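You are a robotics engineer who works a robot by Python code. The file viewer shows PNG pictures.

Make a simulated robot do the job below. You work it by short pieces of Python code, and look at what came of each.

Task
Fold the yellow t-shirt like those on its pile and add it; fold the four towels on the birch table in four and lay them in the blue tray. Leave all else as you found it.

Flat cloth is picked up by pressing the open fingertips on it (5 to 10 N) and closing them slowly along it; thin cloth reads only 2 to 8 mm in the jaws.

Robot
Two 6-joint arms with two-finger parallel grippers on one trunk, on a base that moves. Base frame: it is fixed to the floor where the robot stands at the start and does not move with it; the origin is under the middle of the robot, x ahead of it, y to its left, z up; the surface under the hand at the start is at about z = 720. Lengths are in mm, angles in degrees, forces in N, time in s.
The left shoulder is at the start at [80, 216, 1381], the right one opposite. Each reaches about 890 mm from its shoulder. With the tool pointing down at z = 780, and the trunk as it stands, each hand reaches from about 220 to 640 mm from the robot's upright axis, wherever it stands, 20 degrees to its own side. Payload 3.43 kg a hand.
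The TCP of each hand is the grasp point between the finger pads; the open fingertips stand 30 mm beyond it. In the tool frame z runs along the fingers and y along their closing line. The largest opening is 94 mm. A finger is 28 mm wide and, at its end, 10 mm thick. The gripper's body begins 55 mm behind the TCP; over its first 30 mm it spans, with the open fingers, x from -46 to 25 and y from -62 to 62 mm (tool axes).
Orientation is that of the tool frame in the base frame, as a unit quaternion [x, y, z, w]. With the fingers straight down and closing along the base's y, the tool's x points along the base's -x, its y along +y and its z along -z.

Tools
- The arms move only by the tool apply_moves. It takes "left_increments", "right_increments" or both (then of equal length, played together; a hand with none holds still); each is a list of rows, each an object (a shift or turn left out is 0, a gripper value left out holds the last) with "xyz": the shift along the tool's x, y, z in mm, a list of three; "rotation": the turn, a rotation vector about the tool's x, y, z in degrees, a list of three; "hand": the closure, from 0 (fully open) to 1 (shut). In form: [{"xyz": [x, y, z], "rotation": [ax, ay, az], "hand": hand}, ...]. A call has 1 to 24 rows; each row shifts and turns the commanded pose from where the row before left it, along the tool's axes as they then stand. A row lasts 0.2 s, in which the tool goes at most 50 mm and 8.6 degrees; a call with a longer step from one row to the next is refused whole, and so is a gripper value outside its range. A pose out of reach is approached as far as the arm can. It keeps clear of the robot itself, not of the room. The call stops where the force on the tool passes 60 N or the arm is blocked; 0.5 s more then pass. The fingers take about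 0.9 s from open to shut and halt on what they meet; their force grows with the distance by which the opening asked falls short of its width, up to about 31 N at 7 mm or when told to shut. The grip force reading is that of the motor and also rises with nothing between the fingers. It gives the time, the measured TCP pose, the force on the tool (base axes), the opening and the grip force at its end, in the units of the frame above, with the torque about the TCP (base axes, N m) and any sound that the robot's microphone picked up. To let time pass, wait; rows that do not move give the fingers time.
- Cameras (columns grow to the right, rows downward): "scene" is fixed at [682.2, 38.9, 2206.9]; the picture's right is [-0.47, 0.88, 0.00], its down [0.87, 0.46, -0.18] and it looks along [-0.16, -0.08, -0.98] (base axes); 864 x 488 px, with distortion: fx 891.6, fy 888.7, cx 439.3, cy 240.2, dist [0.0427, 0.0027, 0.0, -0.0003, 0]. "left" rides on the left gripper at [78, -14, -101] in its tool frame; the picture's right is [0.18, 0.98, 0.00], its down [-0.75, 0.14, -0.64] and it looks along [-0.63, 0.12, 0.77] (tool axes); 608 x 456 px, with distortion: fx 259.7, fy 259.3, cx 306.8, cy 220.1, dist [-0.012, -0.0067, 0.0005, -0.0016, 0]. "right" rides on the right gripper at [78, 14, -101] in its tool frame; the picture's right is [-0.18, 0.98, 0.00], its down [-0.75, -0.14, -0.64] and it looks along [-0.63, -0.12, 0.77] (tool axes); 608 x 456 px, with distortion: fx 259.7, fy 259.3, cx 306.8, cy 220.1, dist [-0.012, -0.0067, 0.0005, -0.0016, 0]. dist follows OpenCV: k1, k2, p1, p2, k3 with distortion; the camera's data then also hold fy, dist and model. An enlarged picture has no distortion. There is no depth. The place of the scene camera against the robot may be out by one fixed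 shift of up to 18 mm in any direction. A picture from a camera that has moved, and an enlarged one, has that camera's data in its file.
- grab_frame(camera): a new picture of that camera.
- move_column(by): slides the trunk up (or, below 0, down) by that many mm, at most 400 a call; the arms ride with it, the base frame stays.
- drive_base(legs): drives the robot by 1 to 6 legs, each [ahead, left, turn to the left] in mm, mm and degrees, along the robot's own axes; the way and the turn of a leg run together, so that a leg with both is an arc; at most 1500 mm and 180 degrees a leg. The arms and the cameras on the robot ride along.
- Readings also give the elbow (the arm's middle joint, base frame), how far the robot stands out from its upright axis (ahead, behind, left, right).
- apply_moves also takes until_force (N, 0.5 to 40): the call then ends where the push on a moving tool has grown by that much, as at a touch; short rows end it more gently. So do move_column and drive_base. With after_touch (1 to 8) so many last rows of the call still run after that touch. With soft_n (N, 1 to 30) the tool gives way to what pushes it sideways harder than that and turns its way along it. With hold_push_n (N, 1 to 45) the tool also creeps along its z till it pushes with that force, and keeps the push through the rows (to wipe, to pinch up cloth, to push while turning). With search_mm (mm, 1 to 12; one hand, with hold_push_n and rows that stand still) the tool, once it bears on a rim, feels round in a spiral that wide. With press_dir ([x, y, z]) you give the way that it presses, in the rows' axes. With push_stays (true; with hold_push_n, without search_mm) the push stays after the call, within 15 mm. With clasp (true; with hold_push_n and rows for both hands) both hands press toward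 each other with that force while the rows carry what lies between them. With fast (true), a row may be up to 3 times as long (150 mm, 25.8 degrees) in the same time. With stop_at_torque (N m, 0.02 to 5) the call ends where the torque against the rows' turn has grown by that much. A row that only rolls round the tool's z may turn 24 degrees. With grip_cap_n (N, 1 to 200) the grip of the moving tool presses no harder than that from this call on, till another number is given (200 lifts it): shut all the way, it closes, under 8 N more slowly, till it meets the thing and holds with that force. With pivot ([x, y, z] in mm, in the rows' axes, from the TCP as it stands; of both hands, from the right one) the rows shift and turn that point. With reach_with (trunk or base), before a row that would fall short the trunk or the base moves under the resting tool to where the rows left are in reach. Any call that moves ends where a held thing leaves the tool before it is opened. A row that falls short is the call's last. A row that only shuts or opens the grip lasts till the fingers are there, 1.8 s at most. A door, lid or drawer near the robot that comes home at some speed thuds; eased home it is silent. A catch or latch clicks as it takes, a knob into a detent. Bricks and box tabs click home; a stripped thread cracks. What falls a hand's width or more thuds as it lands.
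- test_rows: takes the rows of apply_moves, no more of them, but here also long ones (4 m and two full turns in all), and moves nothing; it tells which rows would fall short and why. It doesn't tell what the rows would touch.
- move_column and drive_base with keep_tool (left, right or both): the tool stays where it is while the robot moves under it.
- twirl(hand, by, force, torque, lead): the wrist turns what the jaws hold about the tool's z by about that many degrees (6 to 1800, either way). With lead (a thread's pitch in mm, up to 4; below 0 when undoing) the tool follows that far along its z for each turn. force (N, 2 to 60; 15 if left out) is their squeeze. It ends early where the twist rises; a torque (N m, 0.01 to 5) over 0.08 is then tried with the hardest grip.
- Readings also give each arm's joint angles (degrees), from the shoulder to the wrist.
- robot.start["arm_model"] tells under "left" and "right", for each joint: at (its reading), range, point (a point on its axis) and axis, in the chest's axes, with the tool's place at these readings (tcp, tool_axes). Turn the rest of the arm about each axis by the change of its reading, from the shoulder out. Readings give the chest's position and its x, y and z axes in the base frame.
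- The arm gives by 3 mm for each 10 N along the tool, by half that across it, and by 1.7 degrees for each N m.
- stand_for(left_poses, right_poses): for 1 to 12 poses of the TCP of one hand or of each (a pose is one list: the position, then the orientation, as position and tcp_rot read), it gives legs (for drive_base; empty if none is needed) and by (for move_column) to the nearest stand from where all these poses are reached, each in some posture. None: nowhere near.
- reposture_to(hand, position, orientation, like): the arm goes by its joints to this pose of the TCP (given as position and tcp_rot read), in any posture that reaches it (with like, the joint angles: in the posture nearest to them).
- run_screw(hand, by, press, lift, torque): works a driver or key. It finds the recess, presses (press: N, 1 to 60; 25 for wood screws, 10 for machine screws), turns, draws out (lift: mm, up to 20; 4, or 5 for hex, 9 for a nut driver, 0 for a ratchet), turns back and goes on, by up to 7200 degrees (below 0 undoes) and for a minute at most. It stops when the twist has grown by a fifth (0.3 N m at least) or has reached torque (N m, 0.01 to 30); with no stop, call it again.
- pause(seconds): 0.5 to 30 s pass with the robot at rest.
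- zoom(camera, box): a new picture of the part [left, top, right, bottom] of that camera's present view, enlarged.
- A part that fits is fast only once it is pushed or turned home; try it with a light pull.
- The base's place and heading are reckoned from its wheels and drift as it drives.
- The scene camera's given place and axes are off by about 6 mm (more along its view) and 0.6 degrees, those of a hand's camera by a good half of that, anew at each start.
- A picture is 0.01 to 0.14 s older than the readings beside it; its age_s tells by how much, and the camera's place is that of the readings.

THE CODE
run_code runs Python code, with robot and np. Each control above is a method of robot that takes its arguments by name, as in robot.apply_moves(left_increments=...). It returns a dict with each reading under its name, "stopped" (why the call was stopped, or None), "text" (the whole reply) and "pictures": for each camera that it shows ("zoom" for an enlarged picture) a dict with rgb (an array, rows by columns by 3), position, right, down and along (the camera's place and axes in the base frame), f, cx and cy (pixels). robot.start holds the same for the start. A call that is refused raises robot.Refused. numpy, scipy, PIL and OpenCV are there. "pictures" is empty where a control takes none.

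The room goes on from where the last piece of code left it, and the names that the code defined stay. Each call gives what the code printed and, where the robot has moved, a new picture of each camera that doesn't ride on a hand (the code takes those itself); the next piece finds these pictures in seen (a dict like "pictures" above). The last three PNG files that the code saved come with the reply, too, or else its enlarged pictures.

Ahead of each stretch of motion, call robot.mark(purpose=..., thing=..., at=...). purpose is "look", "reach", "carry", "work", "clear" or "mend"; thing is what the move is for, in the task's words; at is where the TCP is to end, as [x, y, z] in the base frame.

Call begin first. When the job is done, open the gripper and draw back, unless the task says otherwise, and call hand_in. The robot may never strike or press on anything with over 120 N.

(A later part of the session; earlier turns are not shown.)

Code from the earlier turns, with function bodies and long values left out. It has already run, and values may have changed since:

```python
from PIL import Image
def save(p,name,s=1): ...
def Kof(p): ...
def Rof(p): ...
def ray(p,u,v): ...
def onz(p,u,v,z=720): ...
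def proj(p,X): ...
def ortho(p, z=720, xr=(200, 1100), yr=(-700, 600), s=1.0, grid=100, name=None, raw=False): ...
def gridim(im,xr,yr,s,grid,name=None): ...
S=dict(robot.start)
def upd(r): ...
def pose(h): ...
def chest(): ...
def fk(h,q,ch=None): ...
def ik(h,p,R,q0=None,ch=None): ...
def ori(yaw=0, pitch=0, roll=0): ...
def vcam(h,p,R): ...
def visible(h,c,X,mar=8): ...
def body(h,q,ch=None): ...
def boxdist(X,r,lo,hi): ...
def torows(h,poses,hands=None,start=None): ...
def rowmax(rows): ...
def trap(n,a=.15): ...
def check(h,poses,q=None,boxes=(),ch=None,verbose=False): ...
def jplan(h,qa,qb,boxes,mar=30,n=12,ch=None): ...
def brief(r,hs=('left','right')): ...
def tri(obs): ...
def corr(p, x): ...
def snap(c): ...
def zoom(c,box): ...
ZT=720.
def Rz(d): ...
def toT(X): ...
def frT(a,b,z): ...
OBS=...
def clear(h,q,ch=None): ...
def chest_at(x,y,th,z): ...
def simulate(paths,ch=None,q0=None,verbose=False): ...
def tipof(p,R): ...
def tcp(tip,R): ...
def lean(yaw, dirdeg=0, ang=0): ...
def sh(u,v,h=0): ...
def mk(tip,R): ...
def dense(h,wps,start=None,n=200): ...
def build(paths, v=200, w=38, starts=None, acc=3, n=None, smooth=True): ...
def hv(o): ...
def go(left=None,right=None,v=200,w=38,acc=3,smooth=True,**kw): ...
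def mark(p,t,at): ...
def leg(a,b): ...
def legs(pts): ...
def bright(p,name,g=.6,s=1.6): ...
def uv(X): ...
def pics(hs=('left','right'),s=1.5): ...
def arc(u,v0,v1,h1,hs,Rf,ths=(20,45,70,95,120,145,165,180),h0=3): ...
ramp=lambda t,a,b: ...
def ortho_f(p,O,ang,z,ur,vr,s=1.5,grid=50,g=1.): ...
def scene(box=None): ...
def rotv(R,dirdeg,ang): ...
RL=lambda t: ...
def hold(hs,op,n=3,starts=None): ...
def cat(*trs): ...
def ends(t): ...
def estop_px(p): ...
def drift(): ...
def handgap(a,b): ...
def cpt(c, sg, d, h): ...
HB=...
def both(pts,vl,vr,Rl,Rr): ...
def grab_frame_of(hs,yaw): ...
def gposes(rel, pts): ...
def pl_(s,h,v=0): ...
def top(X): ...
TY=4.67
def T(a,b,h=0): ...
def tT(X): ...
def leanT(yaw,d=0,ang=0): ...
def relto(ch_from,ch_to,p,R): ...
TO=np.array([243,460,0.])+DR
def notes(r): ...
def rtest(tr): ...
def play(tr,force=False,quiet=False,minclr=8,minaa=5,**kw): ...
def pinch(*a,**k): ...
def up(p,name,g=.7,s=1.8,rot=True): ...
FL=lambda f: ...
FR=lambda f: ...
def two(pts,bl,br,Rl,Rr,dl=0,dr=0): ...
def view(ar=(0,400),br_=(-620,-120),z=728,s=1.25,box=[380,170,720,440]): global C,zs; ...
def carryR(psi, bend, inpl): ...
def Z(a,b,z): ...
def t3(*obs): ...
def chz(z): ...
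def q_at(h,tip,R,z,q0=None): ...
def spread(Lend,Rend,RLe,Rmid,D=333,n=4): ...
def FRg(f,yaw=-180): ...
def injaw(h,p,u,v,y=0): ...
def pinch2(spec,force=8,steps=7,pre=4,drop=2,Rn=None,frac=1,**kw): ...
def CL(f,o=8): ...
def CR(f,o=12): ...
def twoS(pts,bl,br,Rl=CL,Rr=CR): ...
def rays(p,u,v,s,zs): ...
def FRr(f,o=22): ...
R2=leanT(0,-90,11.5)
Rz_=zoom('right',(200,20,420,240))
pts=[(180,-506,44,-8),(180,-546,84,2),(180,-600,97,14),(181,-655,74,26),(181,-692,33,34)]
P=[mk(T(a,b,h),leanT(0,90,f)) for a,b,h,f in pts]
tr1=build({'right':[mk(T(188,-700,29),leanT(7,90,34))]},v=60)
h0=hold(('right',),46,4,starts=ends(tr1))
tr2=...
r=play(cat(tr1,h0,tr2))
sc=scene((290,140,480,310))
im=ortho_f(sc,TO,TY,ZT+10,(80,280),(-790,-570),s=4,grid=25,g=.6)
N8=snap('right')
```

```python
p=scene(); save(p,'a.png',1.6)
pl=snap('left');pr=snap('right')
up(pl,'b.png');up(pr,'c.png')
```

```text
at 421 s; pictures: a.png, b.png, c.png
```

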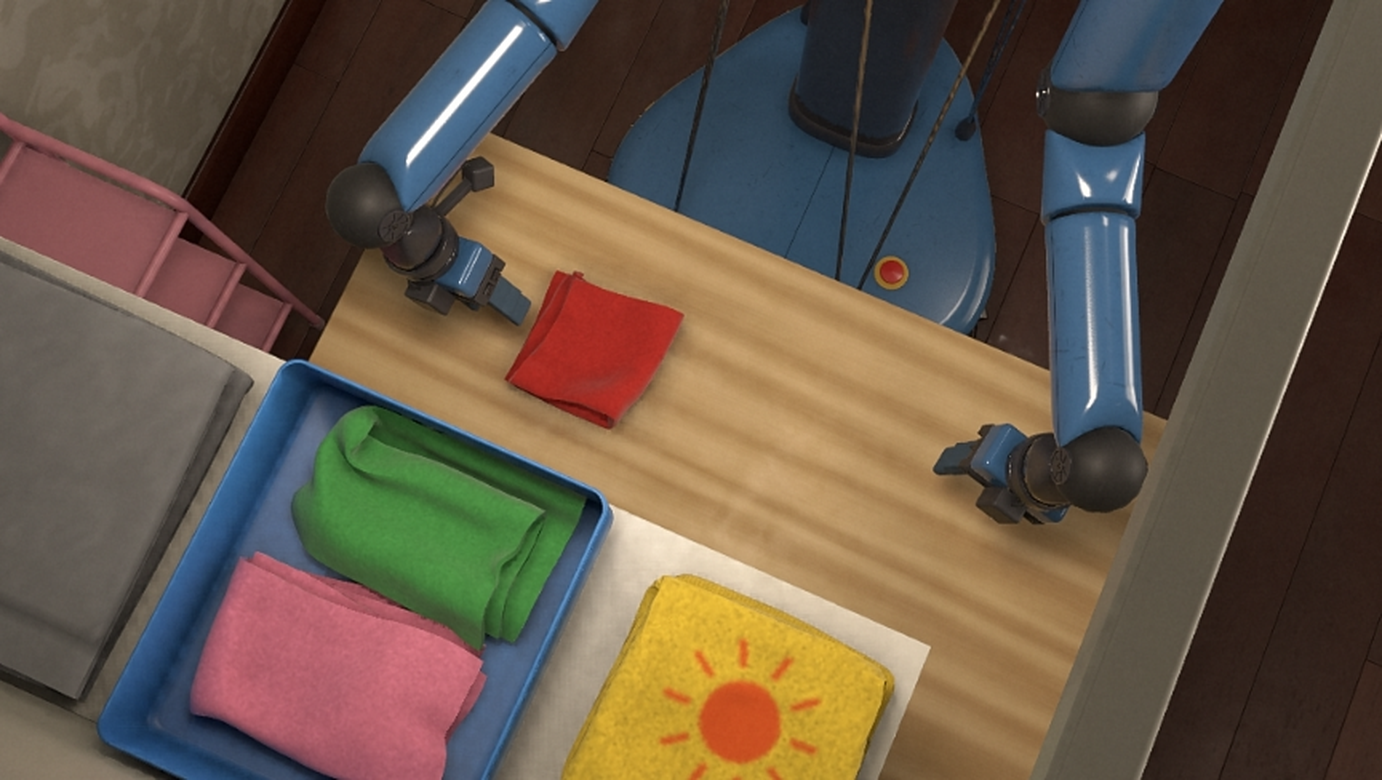

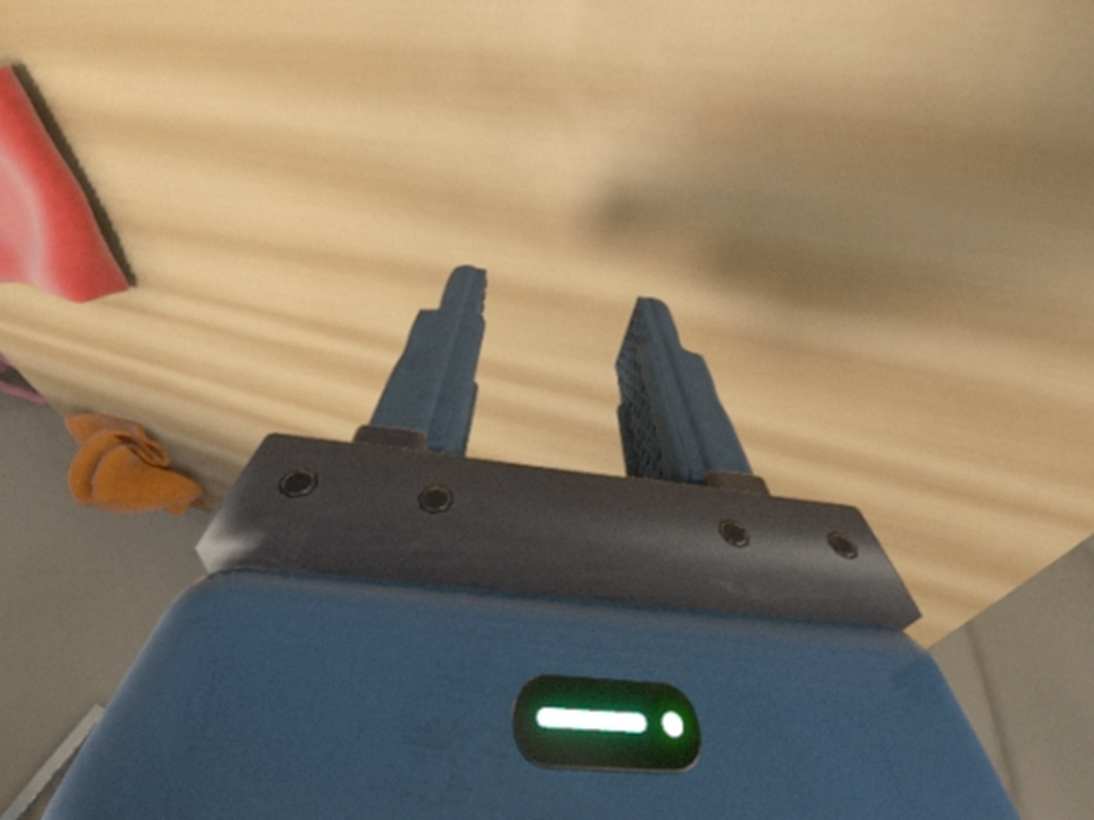

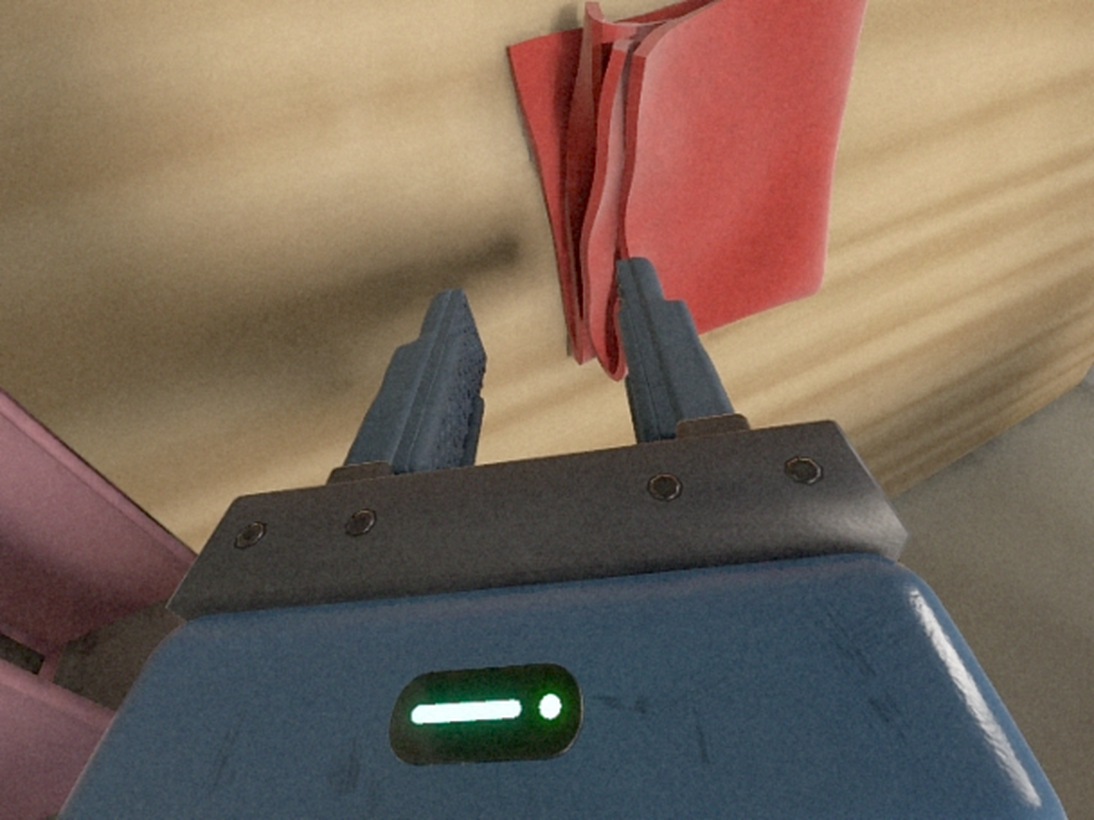

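```python
O=T(0,0)[:2]
def boxof(pts,m=10):
    q=proj(scene(),np.array(pts));return [max(0,q[:,0].min()-m),max(0,q[:,1].min()-m),min(864,q[:,0].max()+m),min(488,q[:,1].max()+m)]
p=scene(boxof([T(70,-560),T(70,-770),T(280,-560),T(280,-770)]))
Image.fromarray(ortho_f(p,O,TY,735,(60,290),(-790,-550),s=4,grid=20)).save('a.png')
p2=scene(boxof([Z(330,-530,1150),Z(330,-810,1150),Z(640,-530,1150),Z(640,-810,1150)]))
Image.fromarray(ortho_f(p2,O,TY,1130,(320,650),(-820,-520),s=3,grid=20)).save('b.png')
print(OBS)
brief(S if 'stopped' in S else dict(S,stopped=None))
```

```text
{'shelf': ((340, -1500, 1083), (645, -280, 1101)), 'wall': ((645, -3000, 0), (900, 3000, 3000)), 'pile': ((368, -492, 1101), (618, -295, 1165)), 'grey': ((370, -1200, 1101), (640, -815, 1160)), 'trayF': ((340, -800, 1101), (344, -538, 1187)), 'trayB': ((632, -800, 1101), (637, -538, 1187)), 'trayL': ((340, -543, 1101), (637, -538, 1187)), 'trayR': ((340, -800, 1101), (637, -795, 1187))}
t 421.0 stopped None
  left [422.9 217.1 824.7] F [1.3, 2.7, 1.0] open 46.2 g 0.0 q [ 22.9  -1.4   0.   91.4  17.4 -94.  -32.2]
  right [ 486.7 -299.8  807.4] F [-0.2, 1.5, -2.0] open 46.5 g 0.0 q [ 15.9   2.6   0.   82.3  23.  -91.9 -16.5]
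  chest [38.0, -102.0, 1420.2]
at 421 s; pictures: a.png, b.png
```

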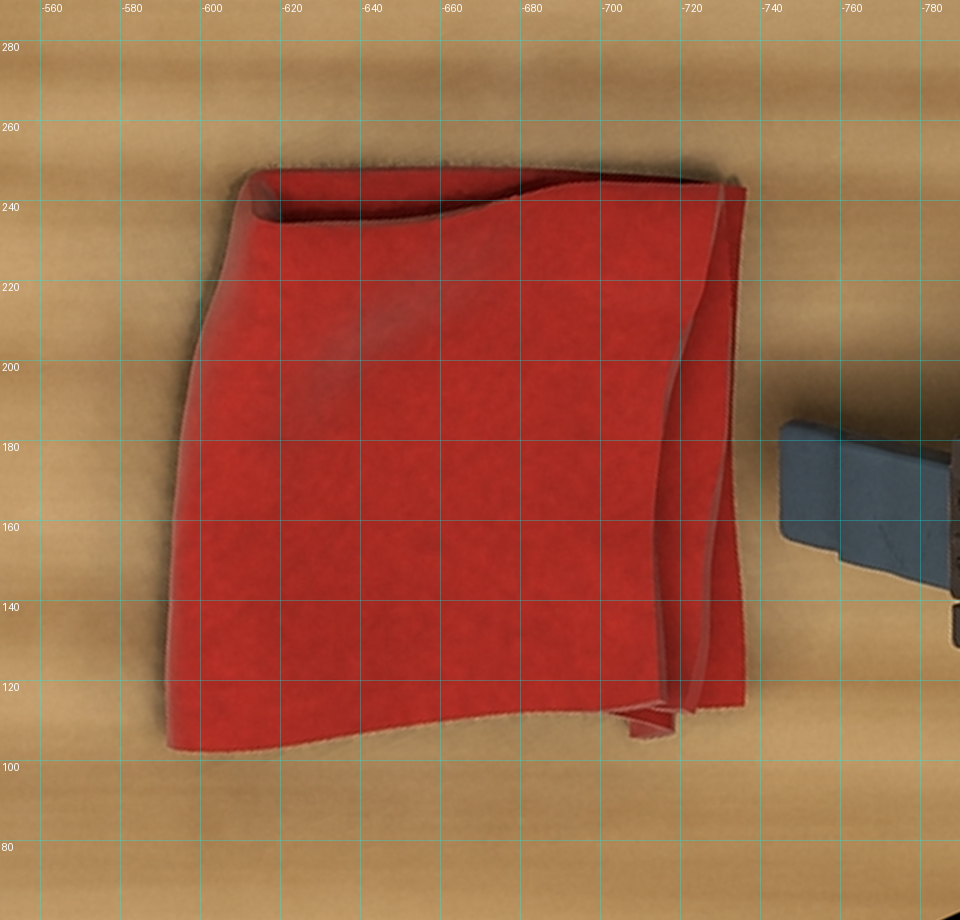

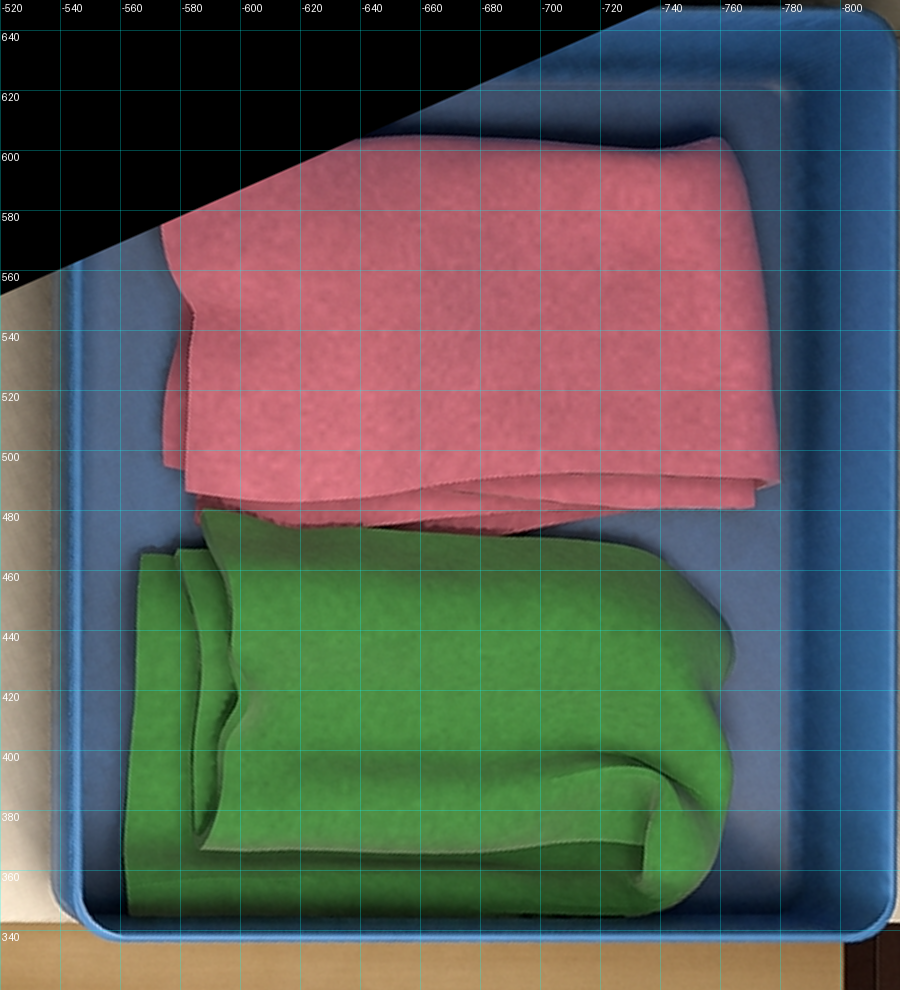

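```python
np.set_printoptions(suppress=True,linewidth=200)
print(HB.round(0).tolist())
def DL(f,o): return rotv(leanT(0,-90,o),TY,f)
def DRt(f,o): return rotv(leanT(0,90,o),TY,f)
print(DL(20,22)[:,2]@Rz(TY),DRt(20,22)[:,2]@Rz(TY))
bc=-668
for (a,z) in [(178,760),(200,1000),(240,1200),(280,1260),(340,1270),(400,1265),(470,1220),(535,1150),(415,1160)]:
    for f in (0,10,20,30,40,50):
        ql=q_at('left',Z(a,bc+38,z),DL(f,24),1509);qr=q_at('right',Z(a,bc-38,z),DRt(f,24),1509)
        if ql[1]<1.5 and qr[1]<1.5:
            A,ra=body('left',ql[0],chz(1509));B,rb=body('right',qr[0],chz(1509))
            print(a,z,f,ql,qr,round((np.linalg.norm(A[:,None]-B[None],axis=2)-ra[:,None]-rb[None]).min()));break
    else: print(a,z,'none',ql,qr)
print([ (j['range']) for j in robot.start['arm_model']['left']['joints']] if 'joints' in robot.start['arm_model']['left'] else robot.start['arm_model']['left'].keys())
```

```text
[[-46.0, -62.0, -55.0], [-46.0, -62.0, -85.0], [-46.0, 62.0, -55.0], [-46.0, 62.0, -85.0], [25.0, -62.0, -55.0], [25.0, -62.0, -85.0], [25.0, 62.0, -55.0], [25.0, 62.0, -85.0], [-14.0, -25.0, 30.0], [-14.0, 25.0, 30.0], [14.0, -25.0, 30.0], [14.0, 25.0, 30.0], [100.0, -35.0, -101.0], [100.0, 35.0, -101.0], [-60.0, 0.0, -120.0], [-60.0, 0.0, -150.0]]
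[ 0.3 -0.4 -0.9] [ 0.3  0.4 -0.9]
178 760 0 (array([-31.,  20.,   0.,  36.,  29., -47.,  13.]), np.float64(0.0), 'table', 84) (array([  7.,   8.,   0.,  54.,  26., -67., -18.]), np.float64(0.0), 'table', 84) 14
200 1000 0 (array([-29.,  11.,   0.,  95.,  21., -94.,  33.]), np.float64(0.0), 'trayF', 72) (array([   6.,    4.,    0.,  105.,   25., -109.,    2.]), np.float64(0.0), 'trayF', 72) 17
240 1200 30 (array([ -34.,   15.,    0.,  124.,    5., -102.,   30.]), np.float64(0.0), 'trayF', 76) (array([   8.,    8.,    0.,  135.,   30., -113.,    5.]), np.float64(0.0), 'trayF', 76) 19
280 1260 40 (array([ -33.,   21.,    0.,  125.,    1., -100.,   25.]), np.float64(0.0), 'trayF', 77) (array([   8.,   14.,    0.,  136.,   31., -110.,    5.]), np.float64(0.0), 'trayF', 77) 20
340 1270 40 (array([-29.,  28.,   0., 115.,   4., -97.,  22.]), np.float64(0.0), 'trayF', 58) (array([   6.,   22.,    0.,  125.,   29., -107.,    4.]), np.float64(0.0), 'trayF', 58) 13
400 1265 30 (array([-24.,  39.,   0.,  96.,  11., -99.,  23.]), np.float64(0.0), 'trayF', 71) (array([   5.,   34.,    0.,  106.,   28., -110.,    5.]), np.float64(0.0), 'trayF', 71) 14
470 1220 0 (array([-18.,  70.,   0.,  30.,  23., -92.,  20.]), np.float64(0.0), 'trayL', 60) (array([   4.,   60.,    0.,   51.,   26., -110.,    5.]), np.float64(0.0), 'trayR', 62) 14
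535 1150 20 (array([-18.,  67.,   0.,  21.,  19., -63.,   9.]), np.float64(0.0), 'trayL', -4) (array([  4.,  54.,   0.,  47.,  25., -84.,  -7.]), np.float64(0.0), 'trayR', -4) 19
415 1160 0 (array([-19.,  51.,   0.,  57.,  23., -99.,  25.]), np.float64(0.0), 'trayL', 17) (array([   4.,   45.,    0.,   69.,   26., -114.,    7.]), np.float64(0.0), 'trayR', 17) 19
dict_keys(['at', 'range', 'point', 'axis', 'slides', 'tcp', 'tool_axes'])
at 421 s; pictures: none, as the robot has not moved
```

```python
aG=178;binL=-627;binR=-696;oL=45;oR=49;thL=18;thR=17
def endtip(side,b_in,o,th,a=None,dh=0):
    s=1 if side=='left' else -1;t=np.radians(th)
    return T(aG if a is None else a,b_in+s*o/2*np.cos(t),(o/2+10)*np.sin(t)+dh)
PL=[mk(T(172,-480,90),DL(0,18))+(oL,),mk(endtip('left',binL,oL,thL,dh=50)+T(0,14)-T(0,0),DL(0,thL))+(oL,),mk(endtip('left',binL,oL,thL,dh=26),DL(0,thL))+(oL,)]
PR=[mk(T(181,-752,60),DRt(0,22))+(oR,),mk(endtip('right',binR,oR,thR,dh=42)+T(0,-6)-T(0,0),DRt(0,thR))+(oR,),mk(endtip('right',binR,oR,thR,dh=26),DRt(0,thR))+(oR,)]
mark('reach','red towel',PR[-1][0])
r=go(left=PL,right=PR,v=200);brief(r)
P=pics(s=1.8)
```

```text
{'left': (0.0, 8.1, (90, 'table', 11)), 'right': (0.0, 2.5, (91, 'table', 11))} arms 31 rows 12
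t 423.9 stopped None
  left [ 467.7 -119.5  785.3] F [-1.8, 1.0, 0.6] open 46.2 g 0.0 q [-30.4   9.2   0.   71.4  16.3 -71.9  26.4]
  right [ 479.2 -251.8  784.7] F [1.5, -0.6, 0.6] open 49.3 g 0.1 q [  4.7   0.4   0.   82.3  17.1 -84.5  -6.9]
  chest [37.9, -102.1, 1420.2]
at 424 s; pictures: scene, a.png, b.png
```

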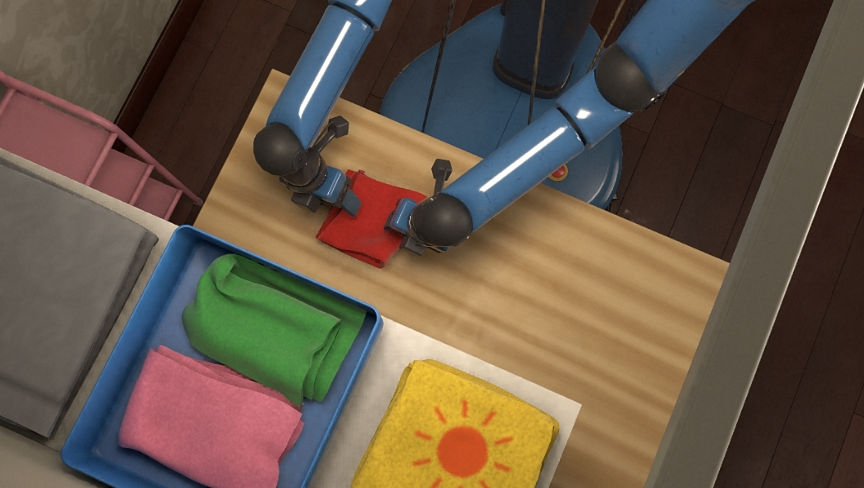

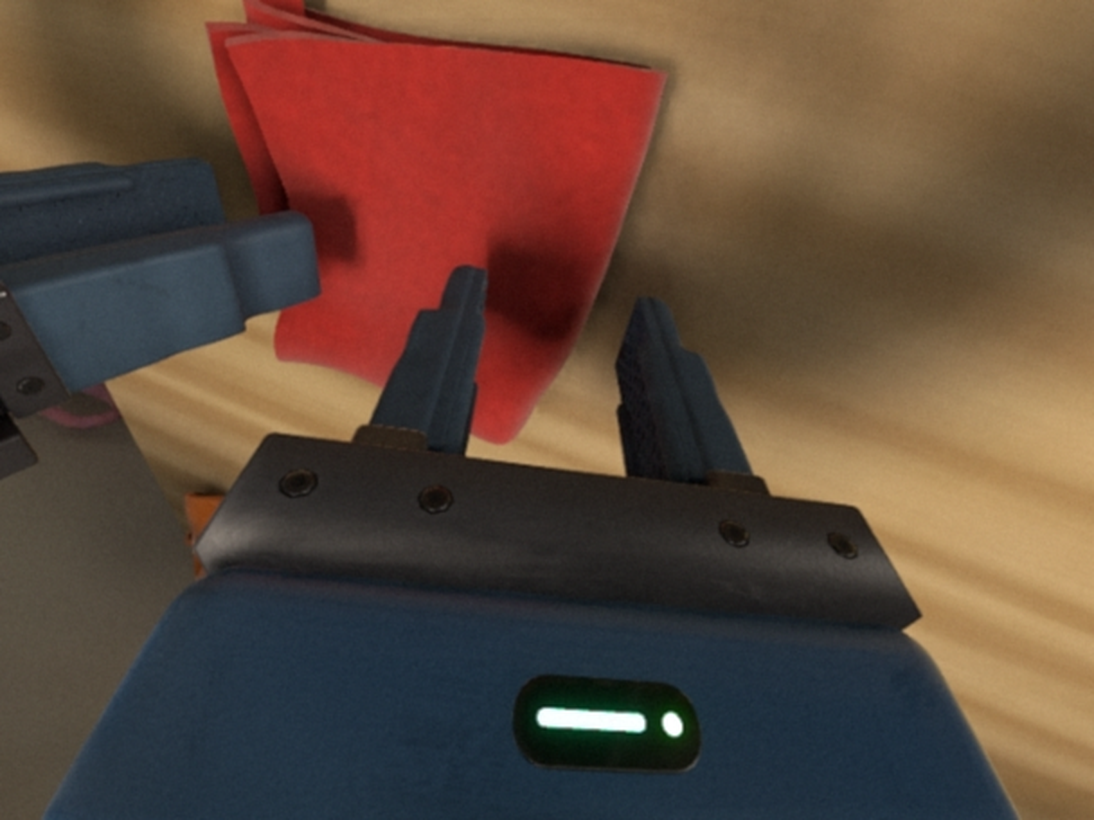

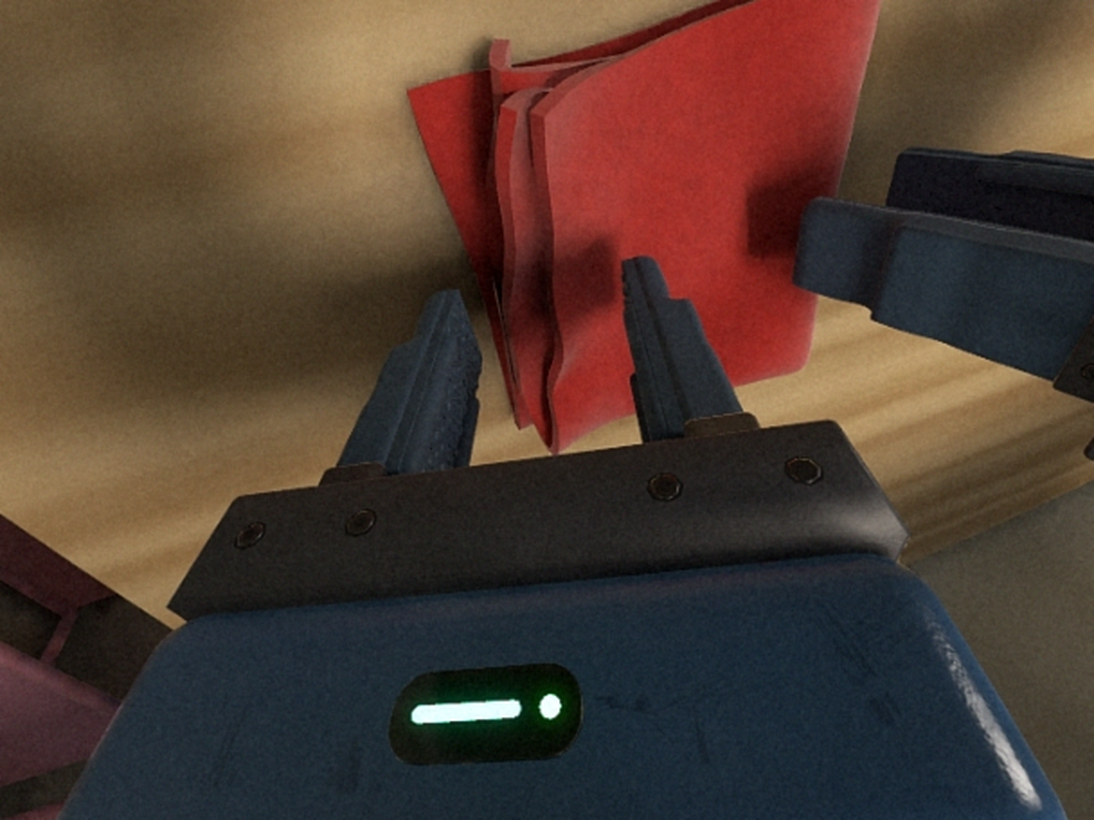

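```python
from PIL import ImageDraw
def overlay(p,segs,name,s=1.8,g=.7):
    im=Image.fromarray((255*(p['rgb']/255.)**g).astype(np.uint8));im=im.resize((int(im.width*s),int(im.height*s)),Image.LANCZOS);d=ImageDraw.Draw(im)
    for pts,c in segs:
        q=proj(p,np.array(pts))*s+ (s-1)/2
        if np.isfinite(q).all(): d.line([tuple(x) for x in q],fill=c,width=2)
    im.save(name)
def seg(b,h,c,a0=164,a1=192): return ([T(a0,b,h),T(a1,b,h)],c)
overlay(P['left'],[seg(-627,16,'cyan'),seg(-583,2,'lime'),seg(-595,10,'yellow')],'a.png')
overlay(P['right'],[seg(-696,16,'cyan'),seg(-743,2,'lime'),seg(-733,2,'yellow')],'b.png')
```

```text
at 424 s; pictures: a.png, b.png
```

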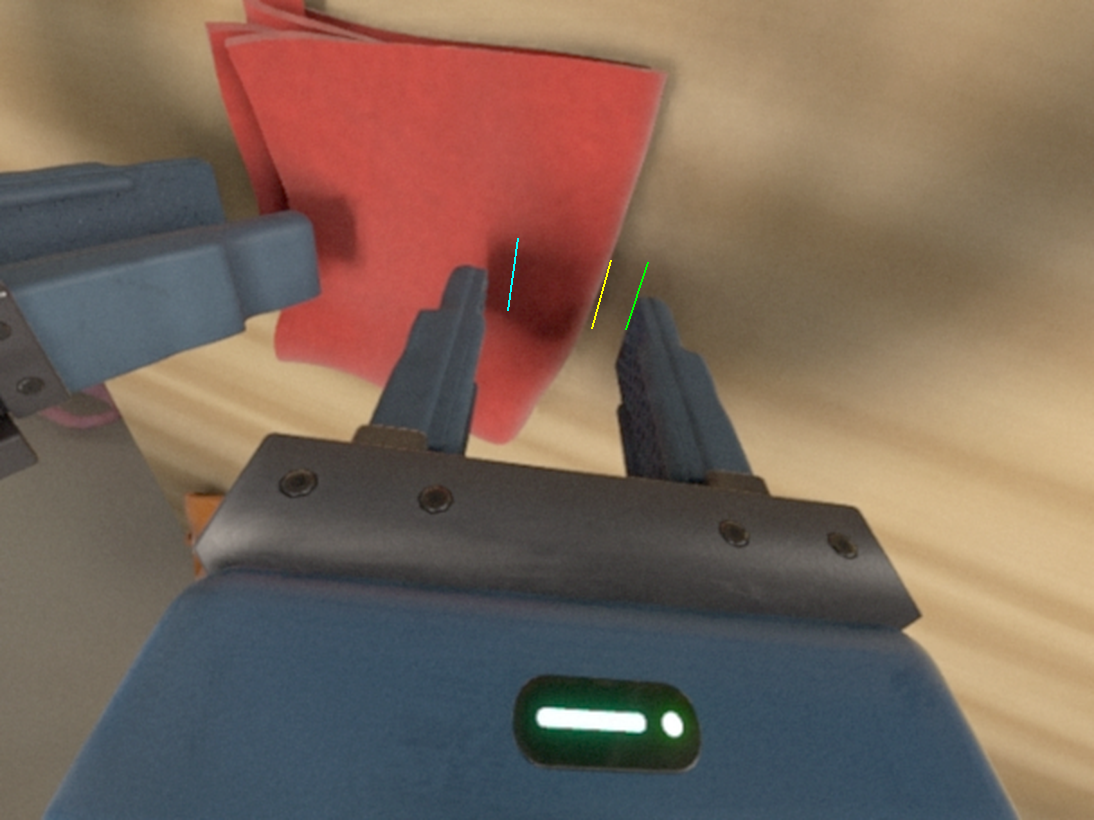

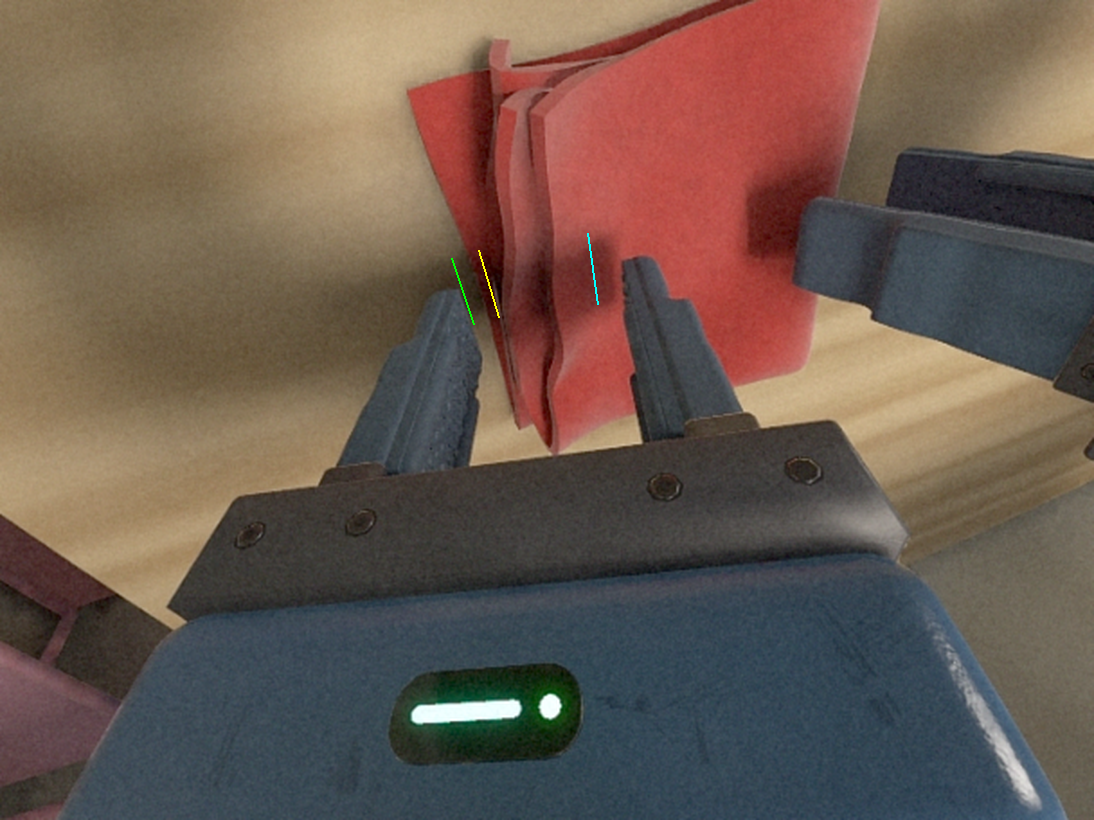

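```python
def scoop(spec,force=8,H=16.5,of=15,thmax=29,steps=8,pre=3):
    args={}
    for h,(b_in,a) in spec.items():
        p,R=pose(h);o0=S[h+'_opening'];D=DL if h=='left' else DRt
        th0=np.degrees(np.arccos(-R[2,2]));tip0=tipof(p,R);ref=endtip(h,b_in,o0,th0,a);P=[];hs=[]
        for k in range(1,steps+1):
            oc=o0*(1-k/steps);o=max(oc,of);th=max(th0,min(thmax,np.degrees(np.arcsin(min(1,H/(o+10))))))
            P.append(mk(tip0+endtip(h,b_in,o,th,a)-ref,D(0,th)));hs.append(hv(oc))
        rows=[{'xyz':[0,0,0]} for _ in range(pre)]+torows(h,P,hs)+[{'xyz':[0,0,0],'hand':1.}]*2
        args[h+'_increments']=rows
    r=upd(robot.apply_moves(hold_push_n=force,**args));notes(r);return r
binL=-630;binR=-691;oL=46.2;oR=52.5;thL=17.5;thR=16
mark('reach','red towel',tcp(endtip('right',binR,oR,thR),DRt(0,thR)))
r=go(left=[mk(endtip('left',binL,oL,thL,dh=1.5),DL(0,thL))+(oL,)],right=[mk(endtip('right',binR,oR,thR,dh=1.5),DRt(0,thR))+(oR,)],v=60);brief(r)
P0=pics(s=1.8)
if max(np.linalg.norm(S[h+'_contact_force']) for h in('left','right'))<14:
    r=scoop({'left':(binL,aG),'right':(binR,aG)});brief(r)
    for h in('left','right'): print(h,tT(tipof(*pose(h))).round(1))
    P=pics(s=1.8)
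```

```text
{'left': (0.0, 2.6, (66, 'table', 4)), 'right': (0.0, 1.9, (68, 'table', 4))} arms 23 rows 5
t 425.2 stopped None
  left [ 468.6 -122.5  760.3] F [-0.1, 2.4, 1.2] open 45.9 g 0.0 q [-30.9  11.3   0.   64.   16.4 -66.9  26. ]
  right [ 478.9 -247.3  760. ] F [0.2, -0.5, 1.1] open 52.4 g 0.1 q [  3.3   1.6   0.   76.5  16.2 -79.7  -6.7]
  chest [37.7, -102.0, 1420.2]
t 428.5 stopped None
  left [ 470.5 -132.9  759.2] F [0.2, 1.7, 7.7] open 8.1 g 29.4 q [-27.1  10.5   0.   61.4  30.2 -61.   15. ]
  right [ 478.  -234.8  755.9] F [0.1, -2.7, 6.8] open 15.7 g 31.0 q [  8.5   3.6   0.   69.7  29.6 -79.5 -15.9]
  chest [36.0, -102.4, 1420.2]
left [ 179.  -624.3   13.1]
right [ 178.3 -696.9    9.8]
at 429 s; pictures: scene, a.png, b.png
```

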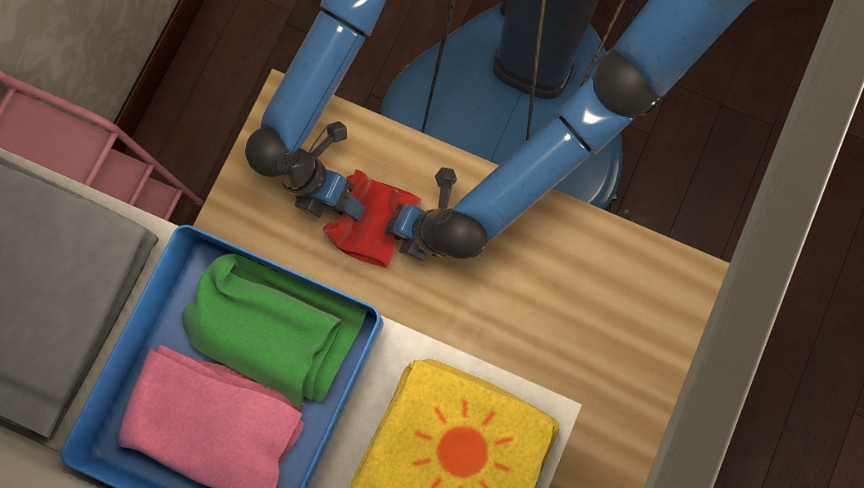

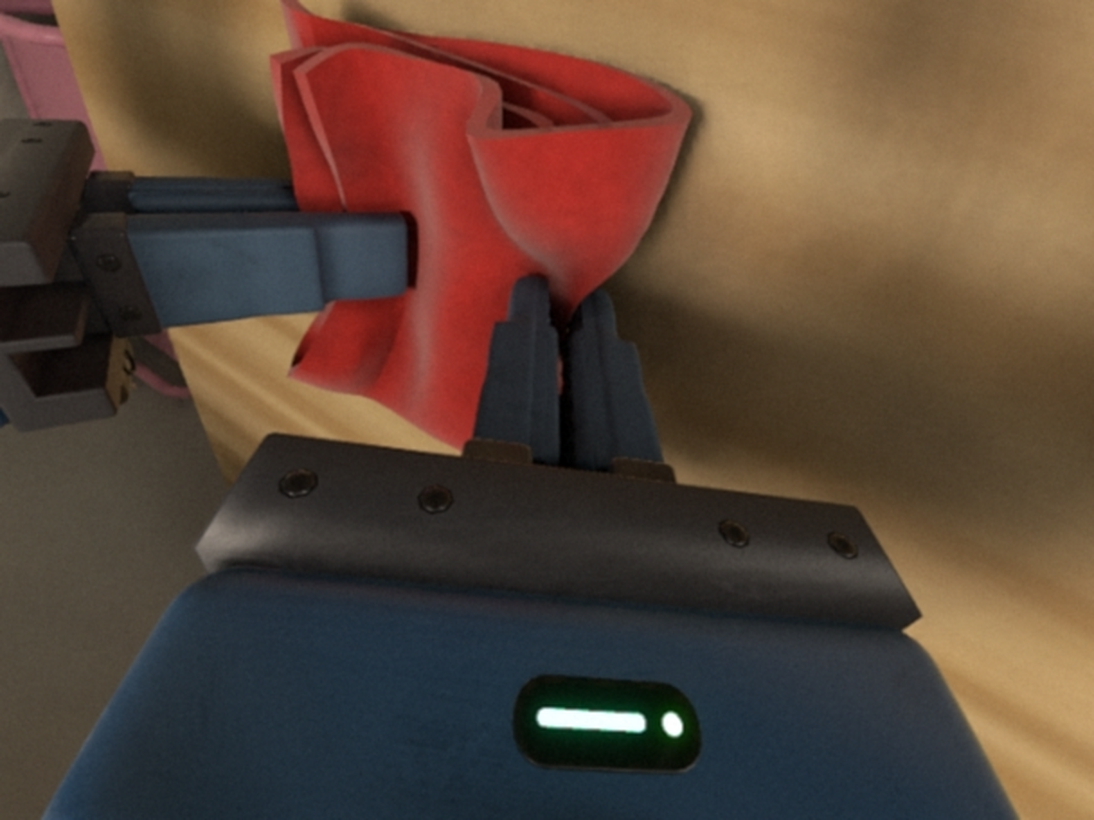

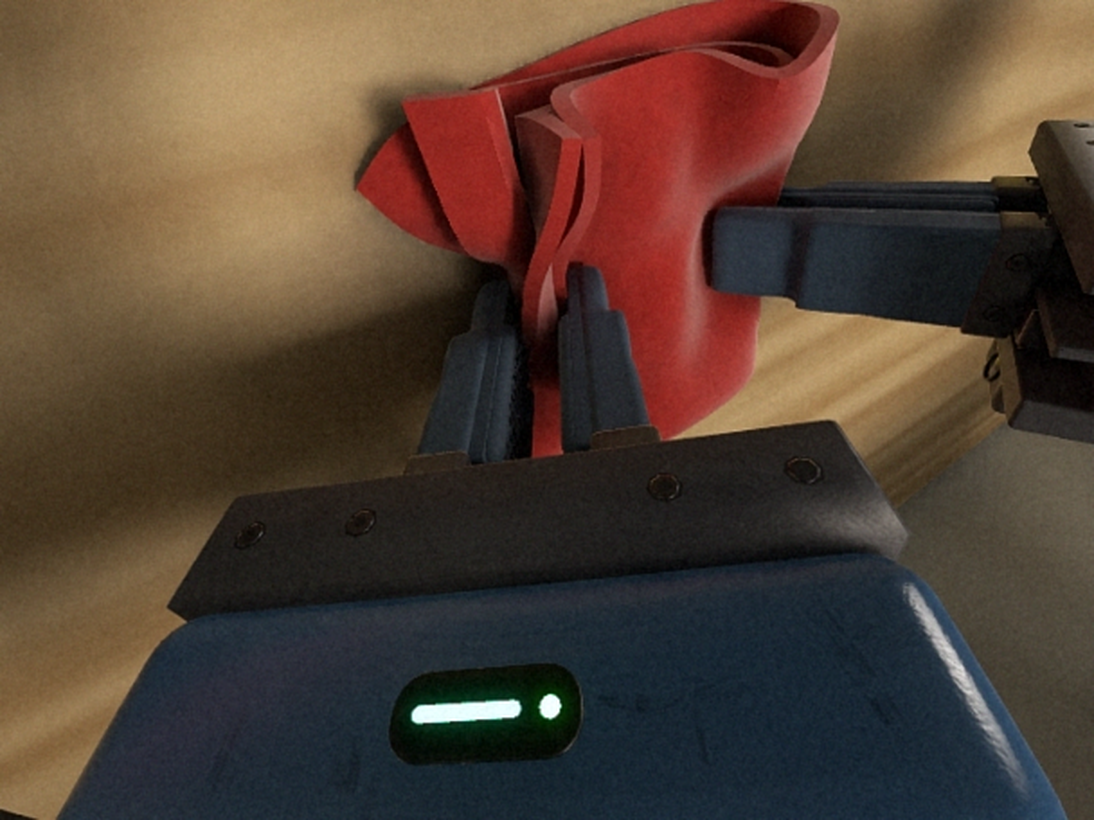

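```python
print({h:(tT(tipof(*pose(h))).round(1).tolist(),S[h+'_opening']) for h in('left','right')},S['chest position'],S['t'])
mark('carry','red towel',pose('right')[0]+[0,0,89])
r=upd(robot.move_column(by=float(1509-S['chest position'][2])));brief(r)
for h in('left','right'): print(h,tT(tipof(*pose(h))).round(1))
P=pics(s=1.8)
ps=scene(boxof([T(70,-560,100),T(70,-770,100),T(280,-560,100),T(280,-770,100)]));save(ps,'c.png')
```

```text
{'left': ([179.0, -624.3, 13.1], 8.1), 'right': ([178.3, -696.9, 9.8], 15.7)} [36.0, -102.4, 1420.2] 428.5
t 430.4 stopped None
  left [ 470.1 -132.3  844. ] F [0.5, 4.0, 0.4] open 7.6 g 27.4 q [-27.3  10.6   0.   60.9  29.7 -60.8  15.3]
  right [ 478.1 -233.9  840.6] F [-0.2, 1.5, -1.6] open 15.1 g 28.9 q [  8.1   3.6   0.   69.3  29.2 -78.9 -15.7]
  chest [38.1, -102.3, 1508.5]
left [ 178.6 -623.5   97.8]
right [ 178.3 -696.2   94.4]
at 430 s; pictures: scene, a.png, b.png, c.png
```

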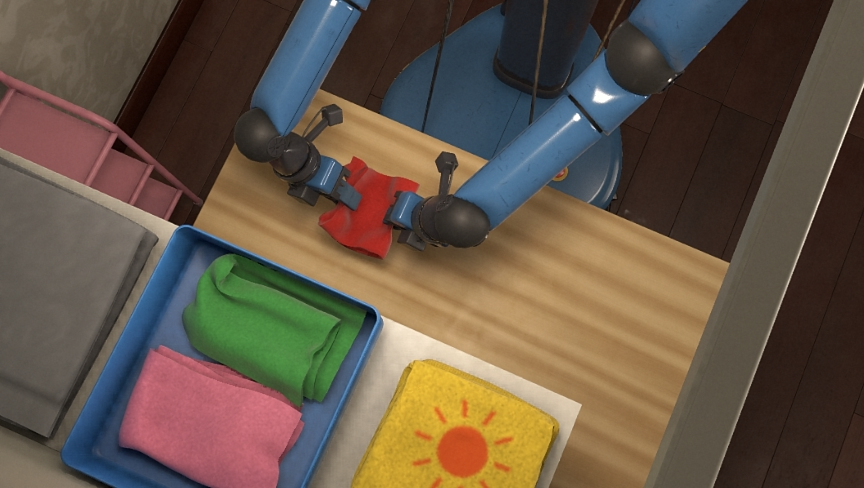

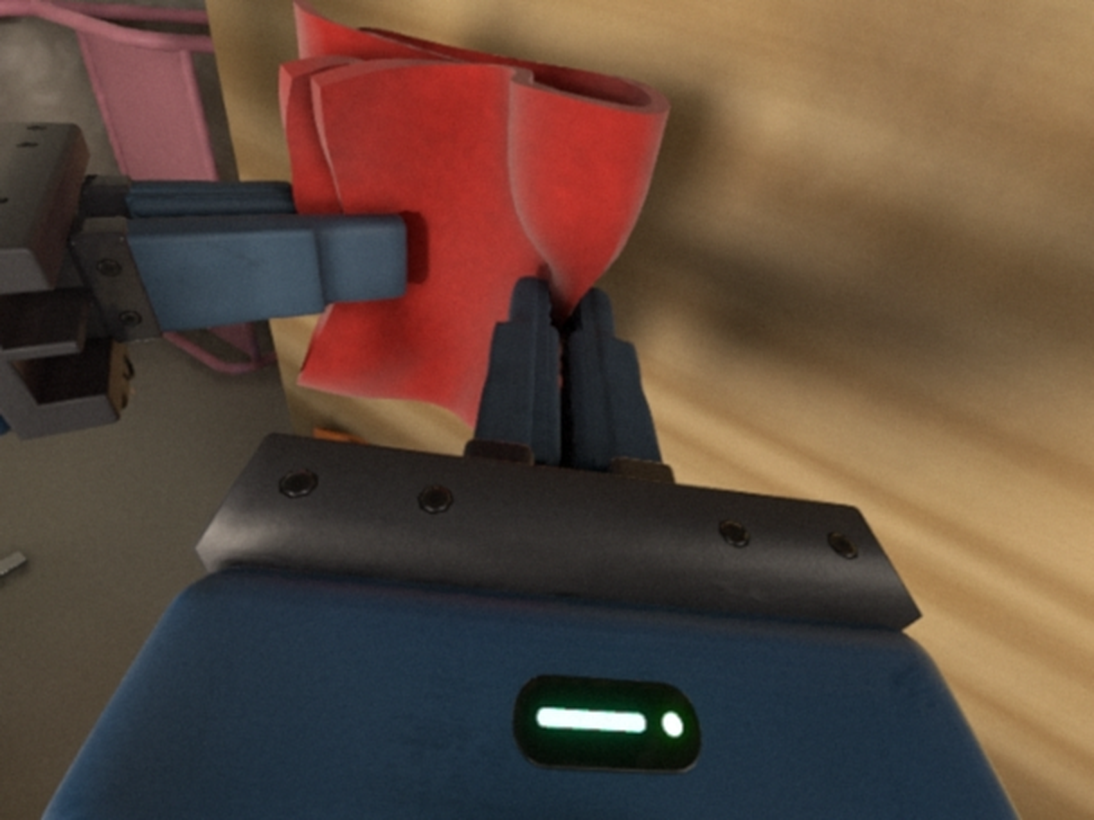

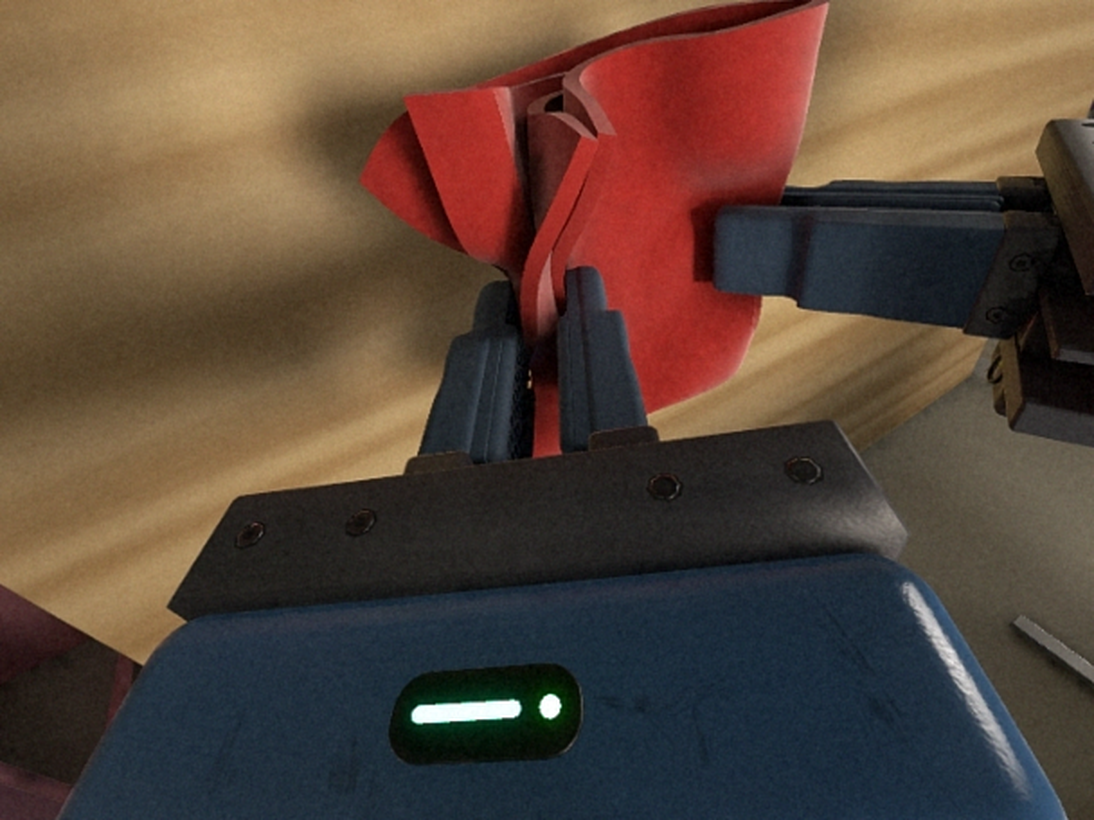

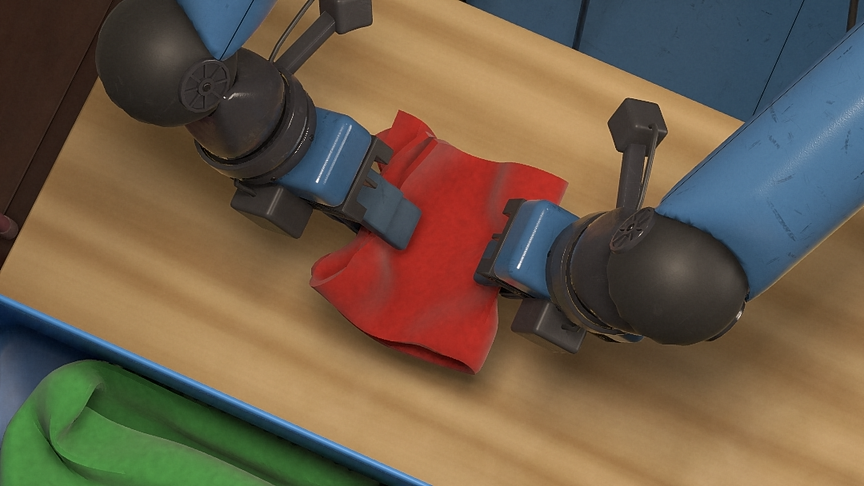

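```python
def pair(pts,half=37):
    return {'left':[mk(Z(a,bc+half,z),DL(f,o)) for a,z,f,o,bc in pts],'right':[mk(Z(a,bc-half,z),DRt(f,o)) for a,z,f,o,bc in pts]}
CARRY=[(184,920,2,28,-661),(205,1060,13,26,-663),(232,1190,31,25,-665),(278,1268,42,25,-667),(345,1285,42,25,-669),(420,1272,30,25,-670),(485,1236,19,24,-670),(518,1200,18,24,-670)]
PP=pair(CARRY)
tr=build(PP,200,32)
print(simulate(tr)[:2],rtest(tr))
mark('carry','red towel',PP['right'][-1][0])
r=play(tr);brief(r)
P=pics(s=1.8)
ps=scene(boxof([Z(330,-530,1150),Z(330,-810,1150),Z(640,-530,1150),Z(640,-810,1150)]));save(ps,'c.png')
```

```text
({'left': {'err': np.float64(0.0), 'dq': np.float64(15.5), 'clr': (47, 'trayL', 20)}, 'right': {'err': np.float64(0.0), 'dq': np.float64(14.4), 'clr': (47, 'trayR', 20)}}, 12) every row is in reach
{'left': (0.0, 15.5, (47, 'trayL', 20)), 'right': (0.0, 14.4, (47, 'trayR', 20))} arms 12 rows 21
t 435.2 stopped None
  left [ 800.6 -119.2 1226.8] F [-0.3, 1.9, 1.1] open 7.3 g 26.9 q [-18.7  61.8   0.   41.2  17.2 -78.7  15.1]
  right [ 807.6 -215.2 1226.4] F [0.1, 0.0, 0.0] open 15.1 g 28.8 q [  3.8  53.1   0.   58.7  25.1 -94.7  -2. ]
  chest [38.1, -102.0, 1508.5]
at 435 s; pictures: scene, a.png, b.png, c.png
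```

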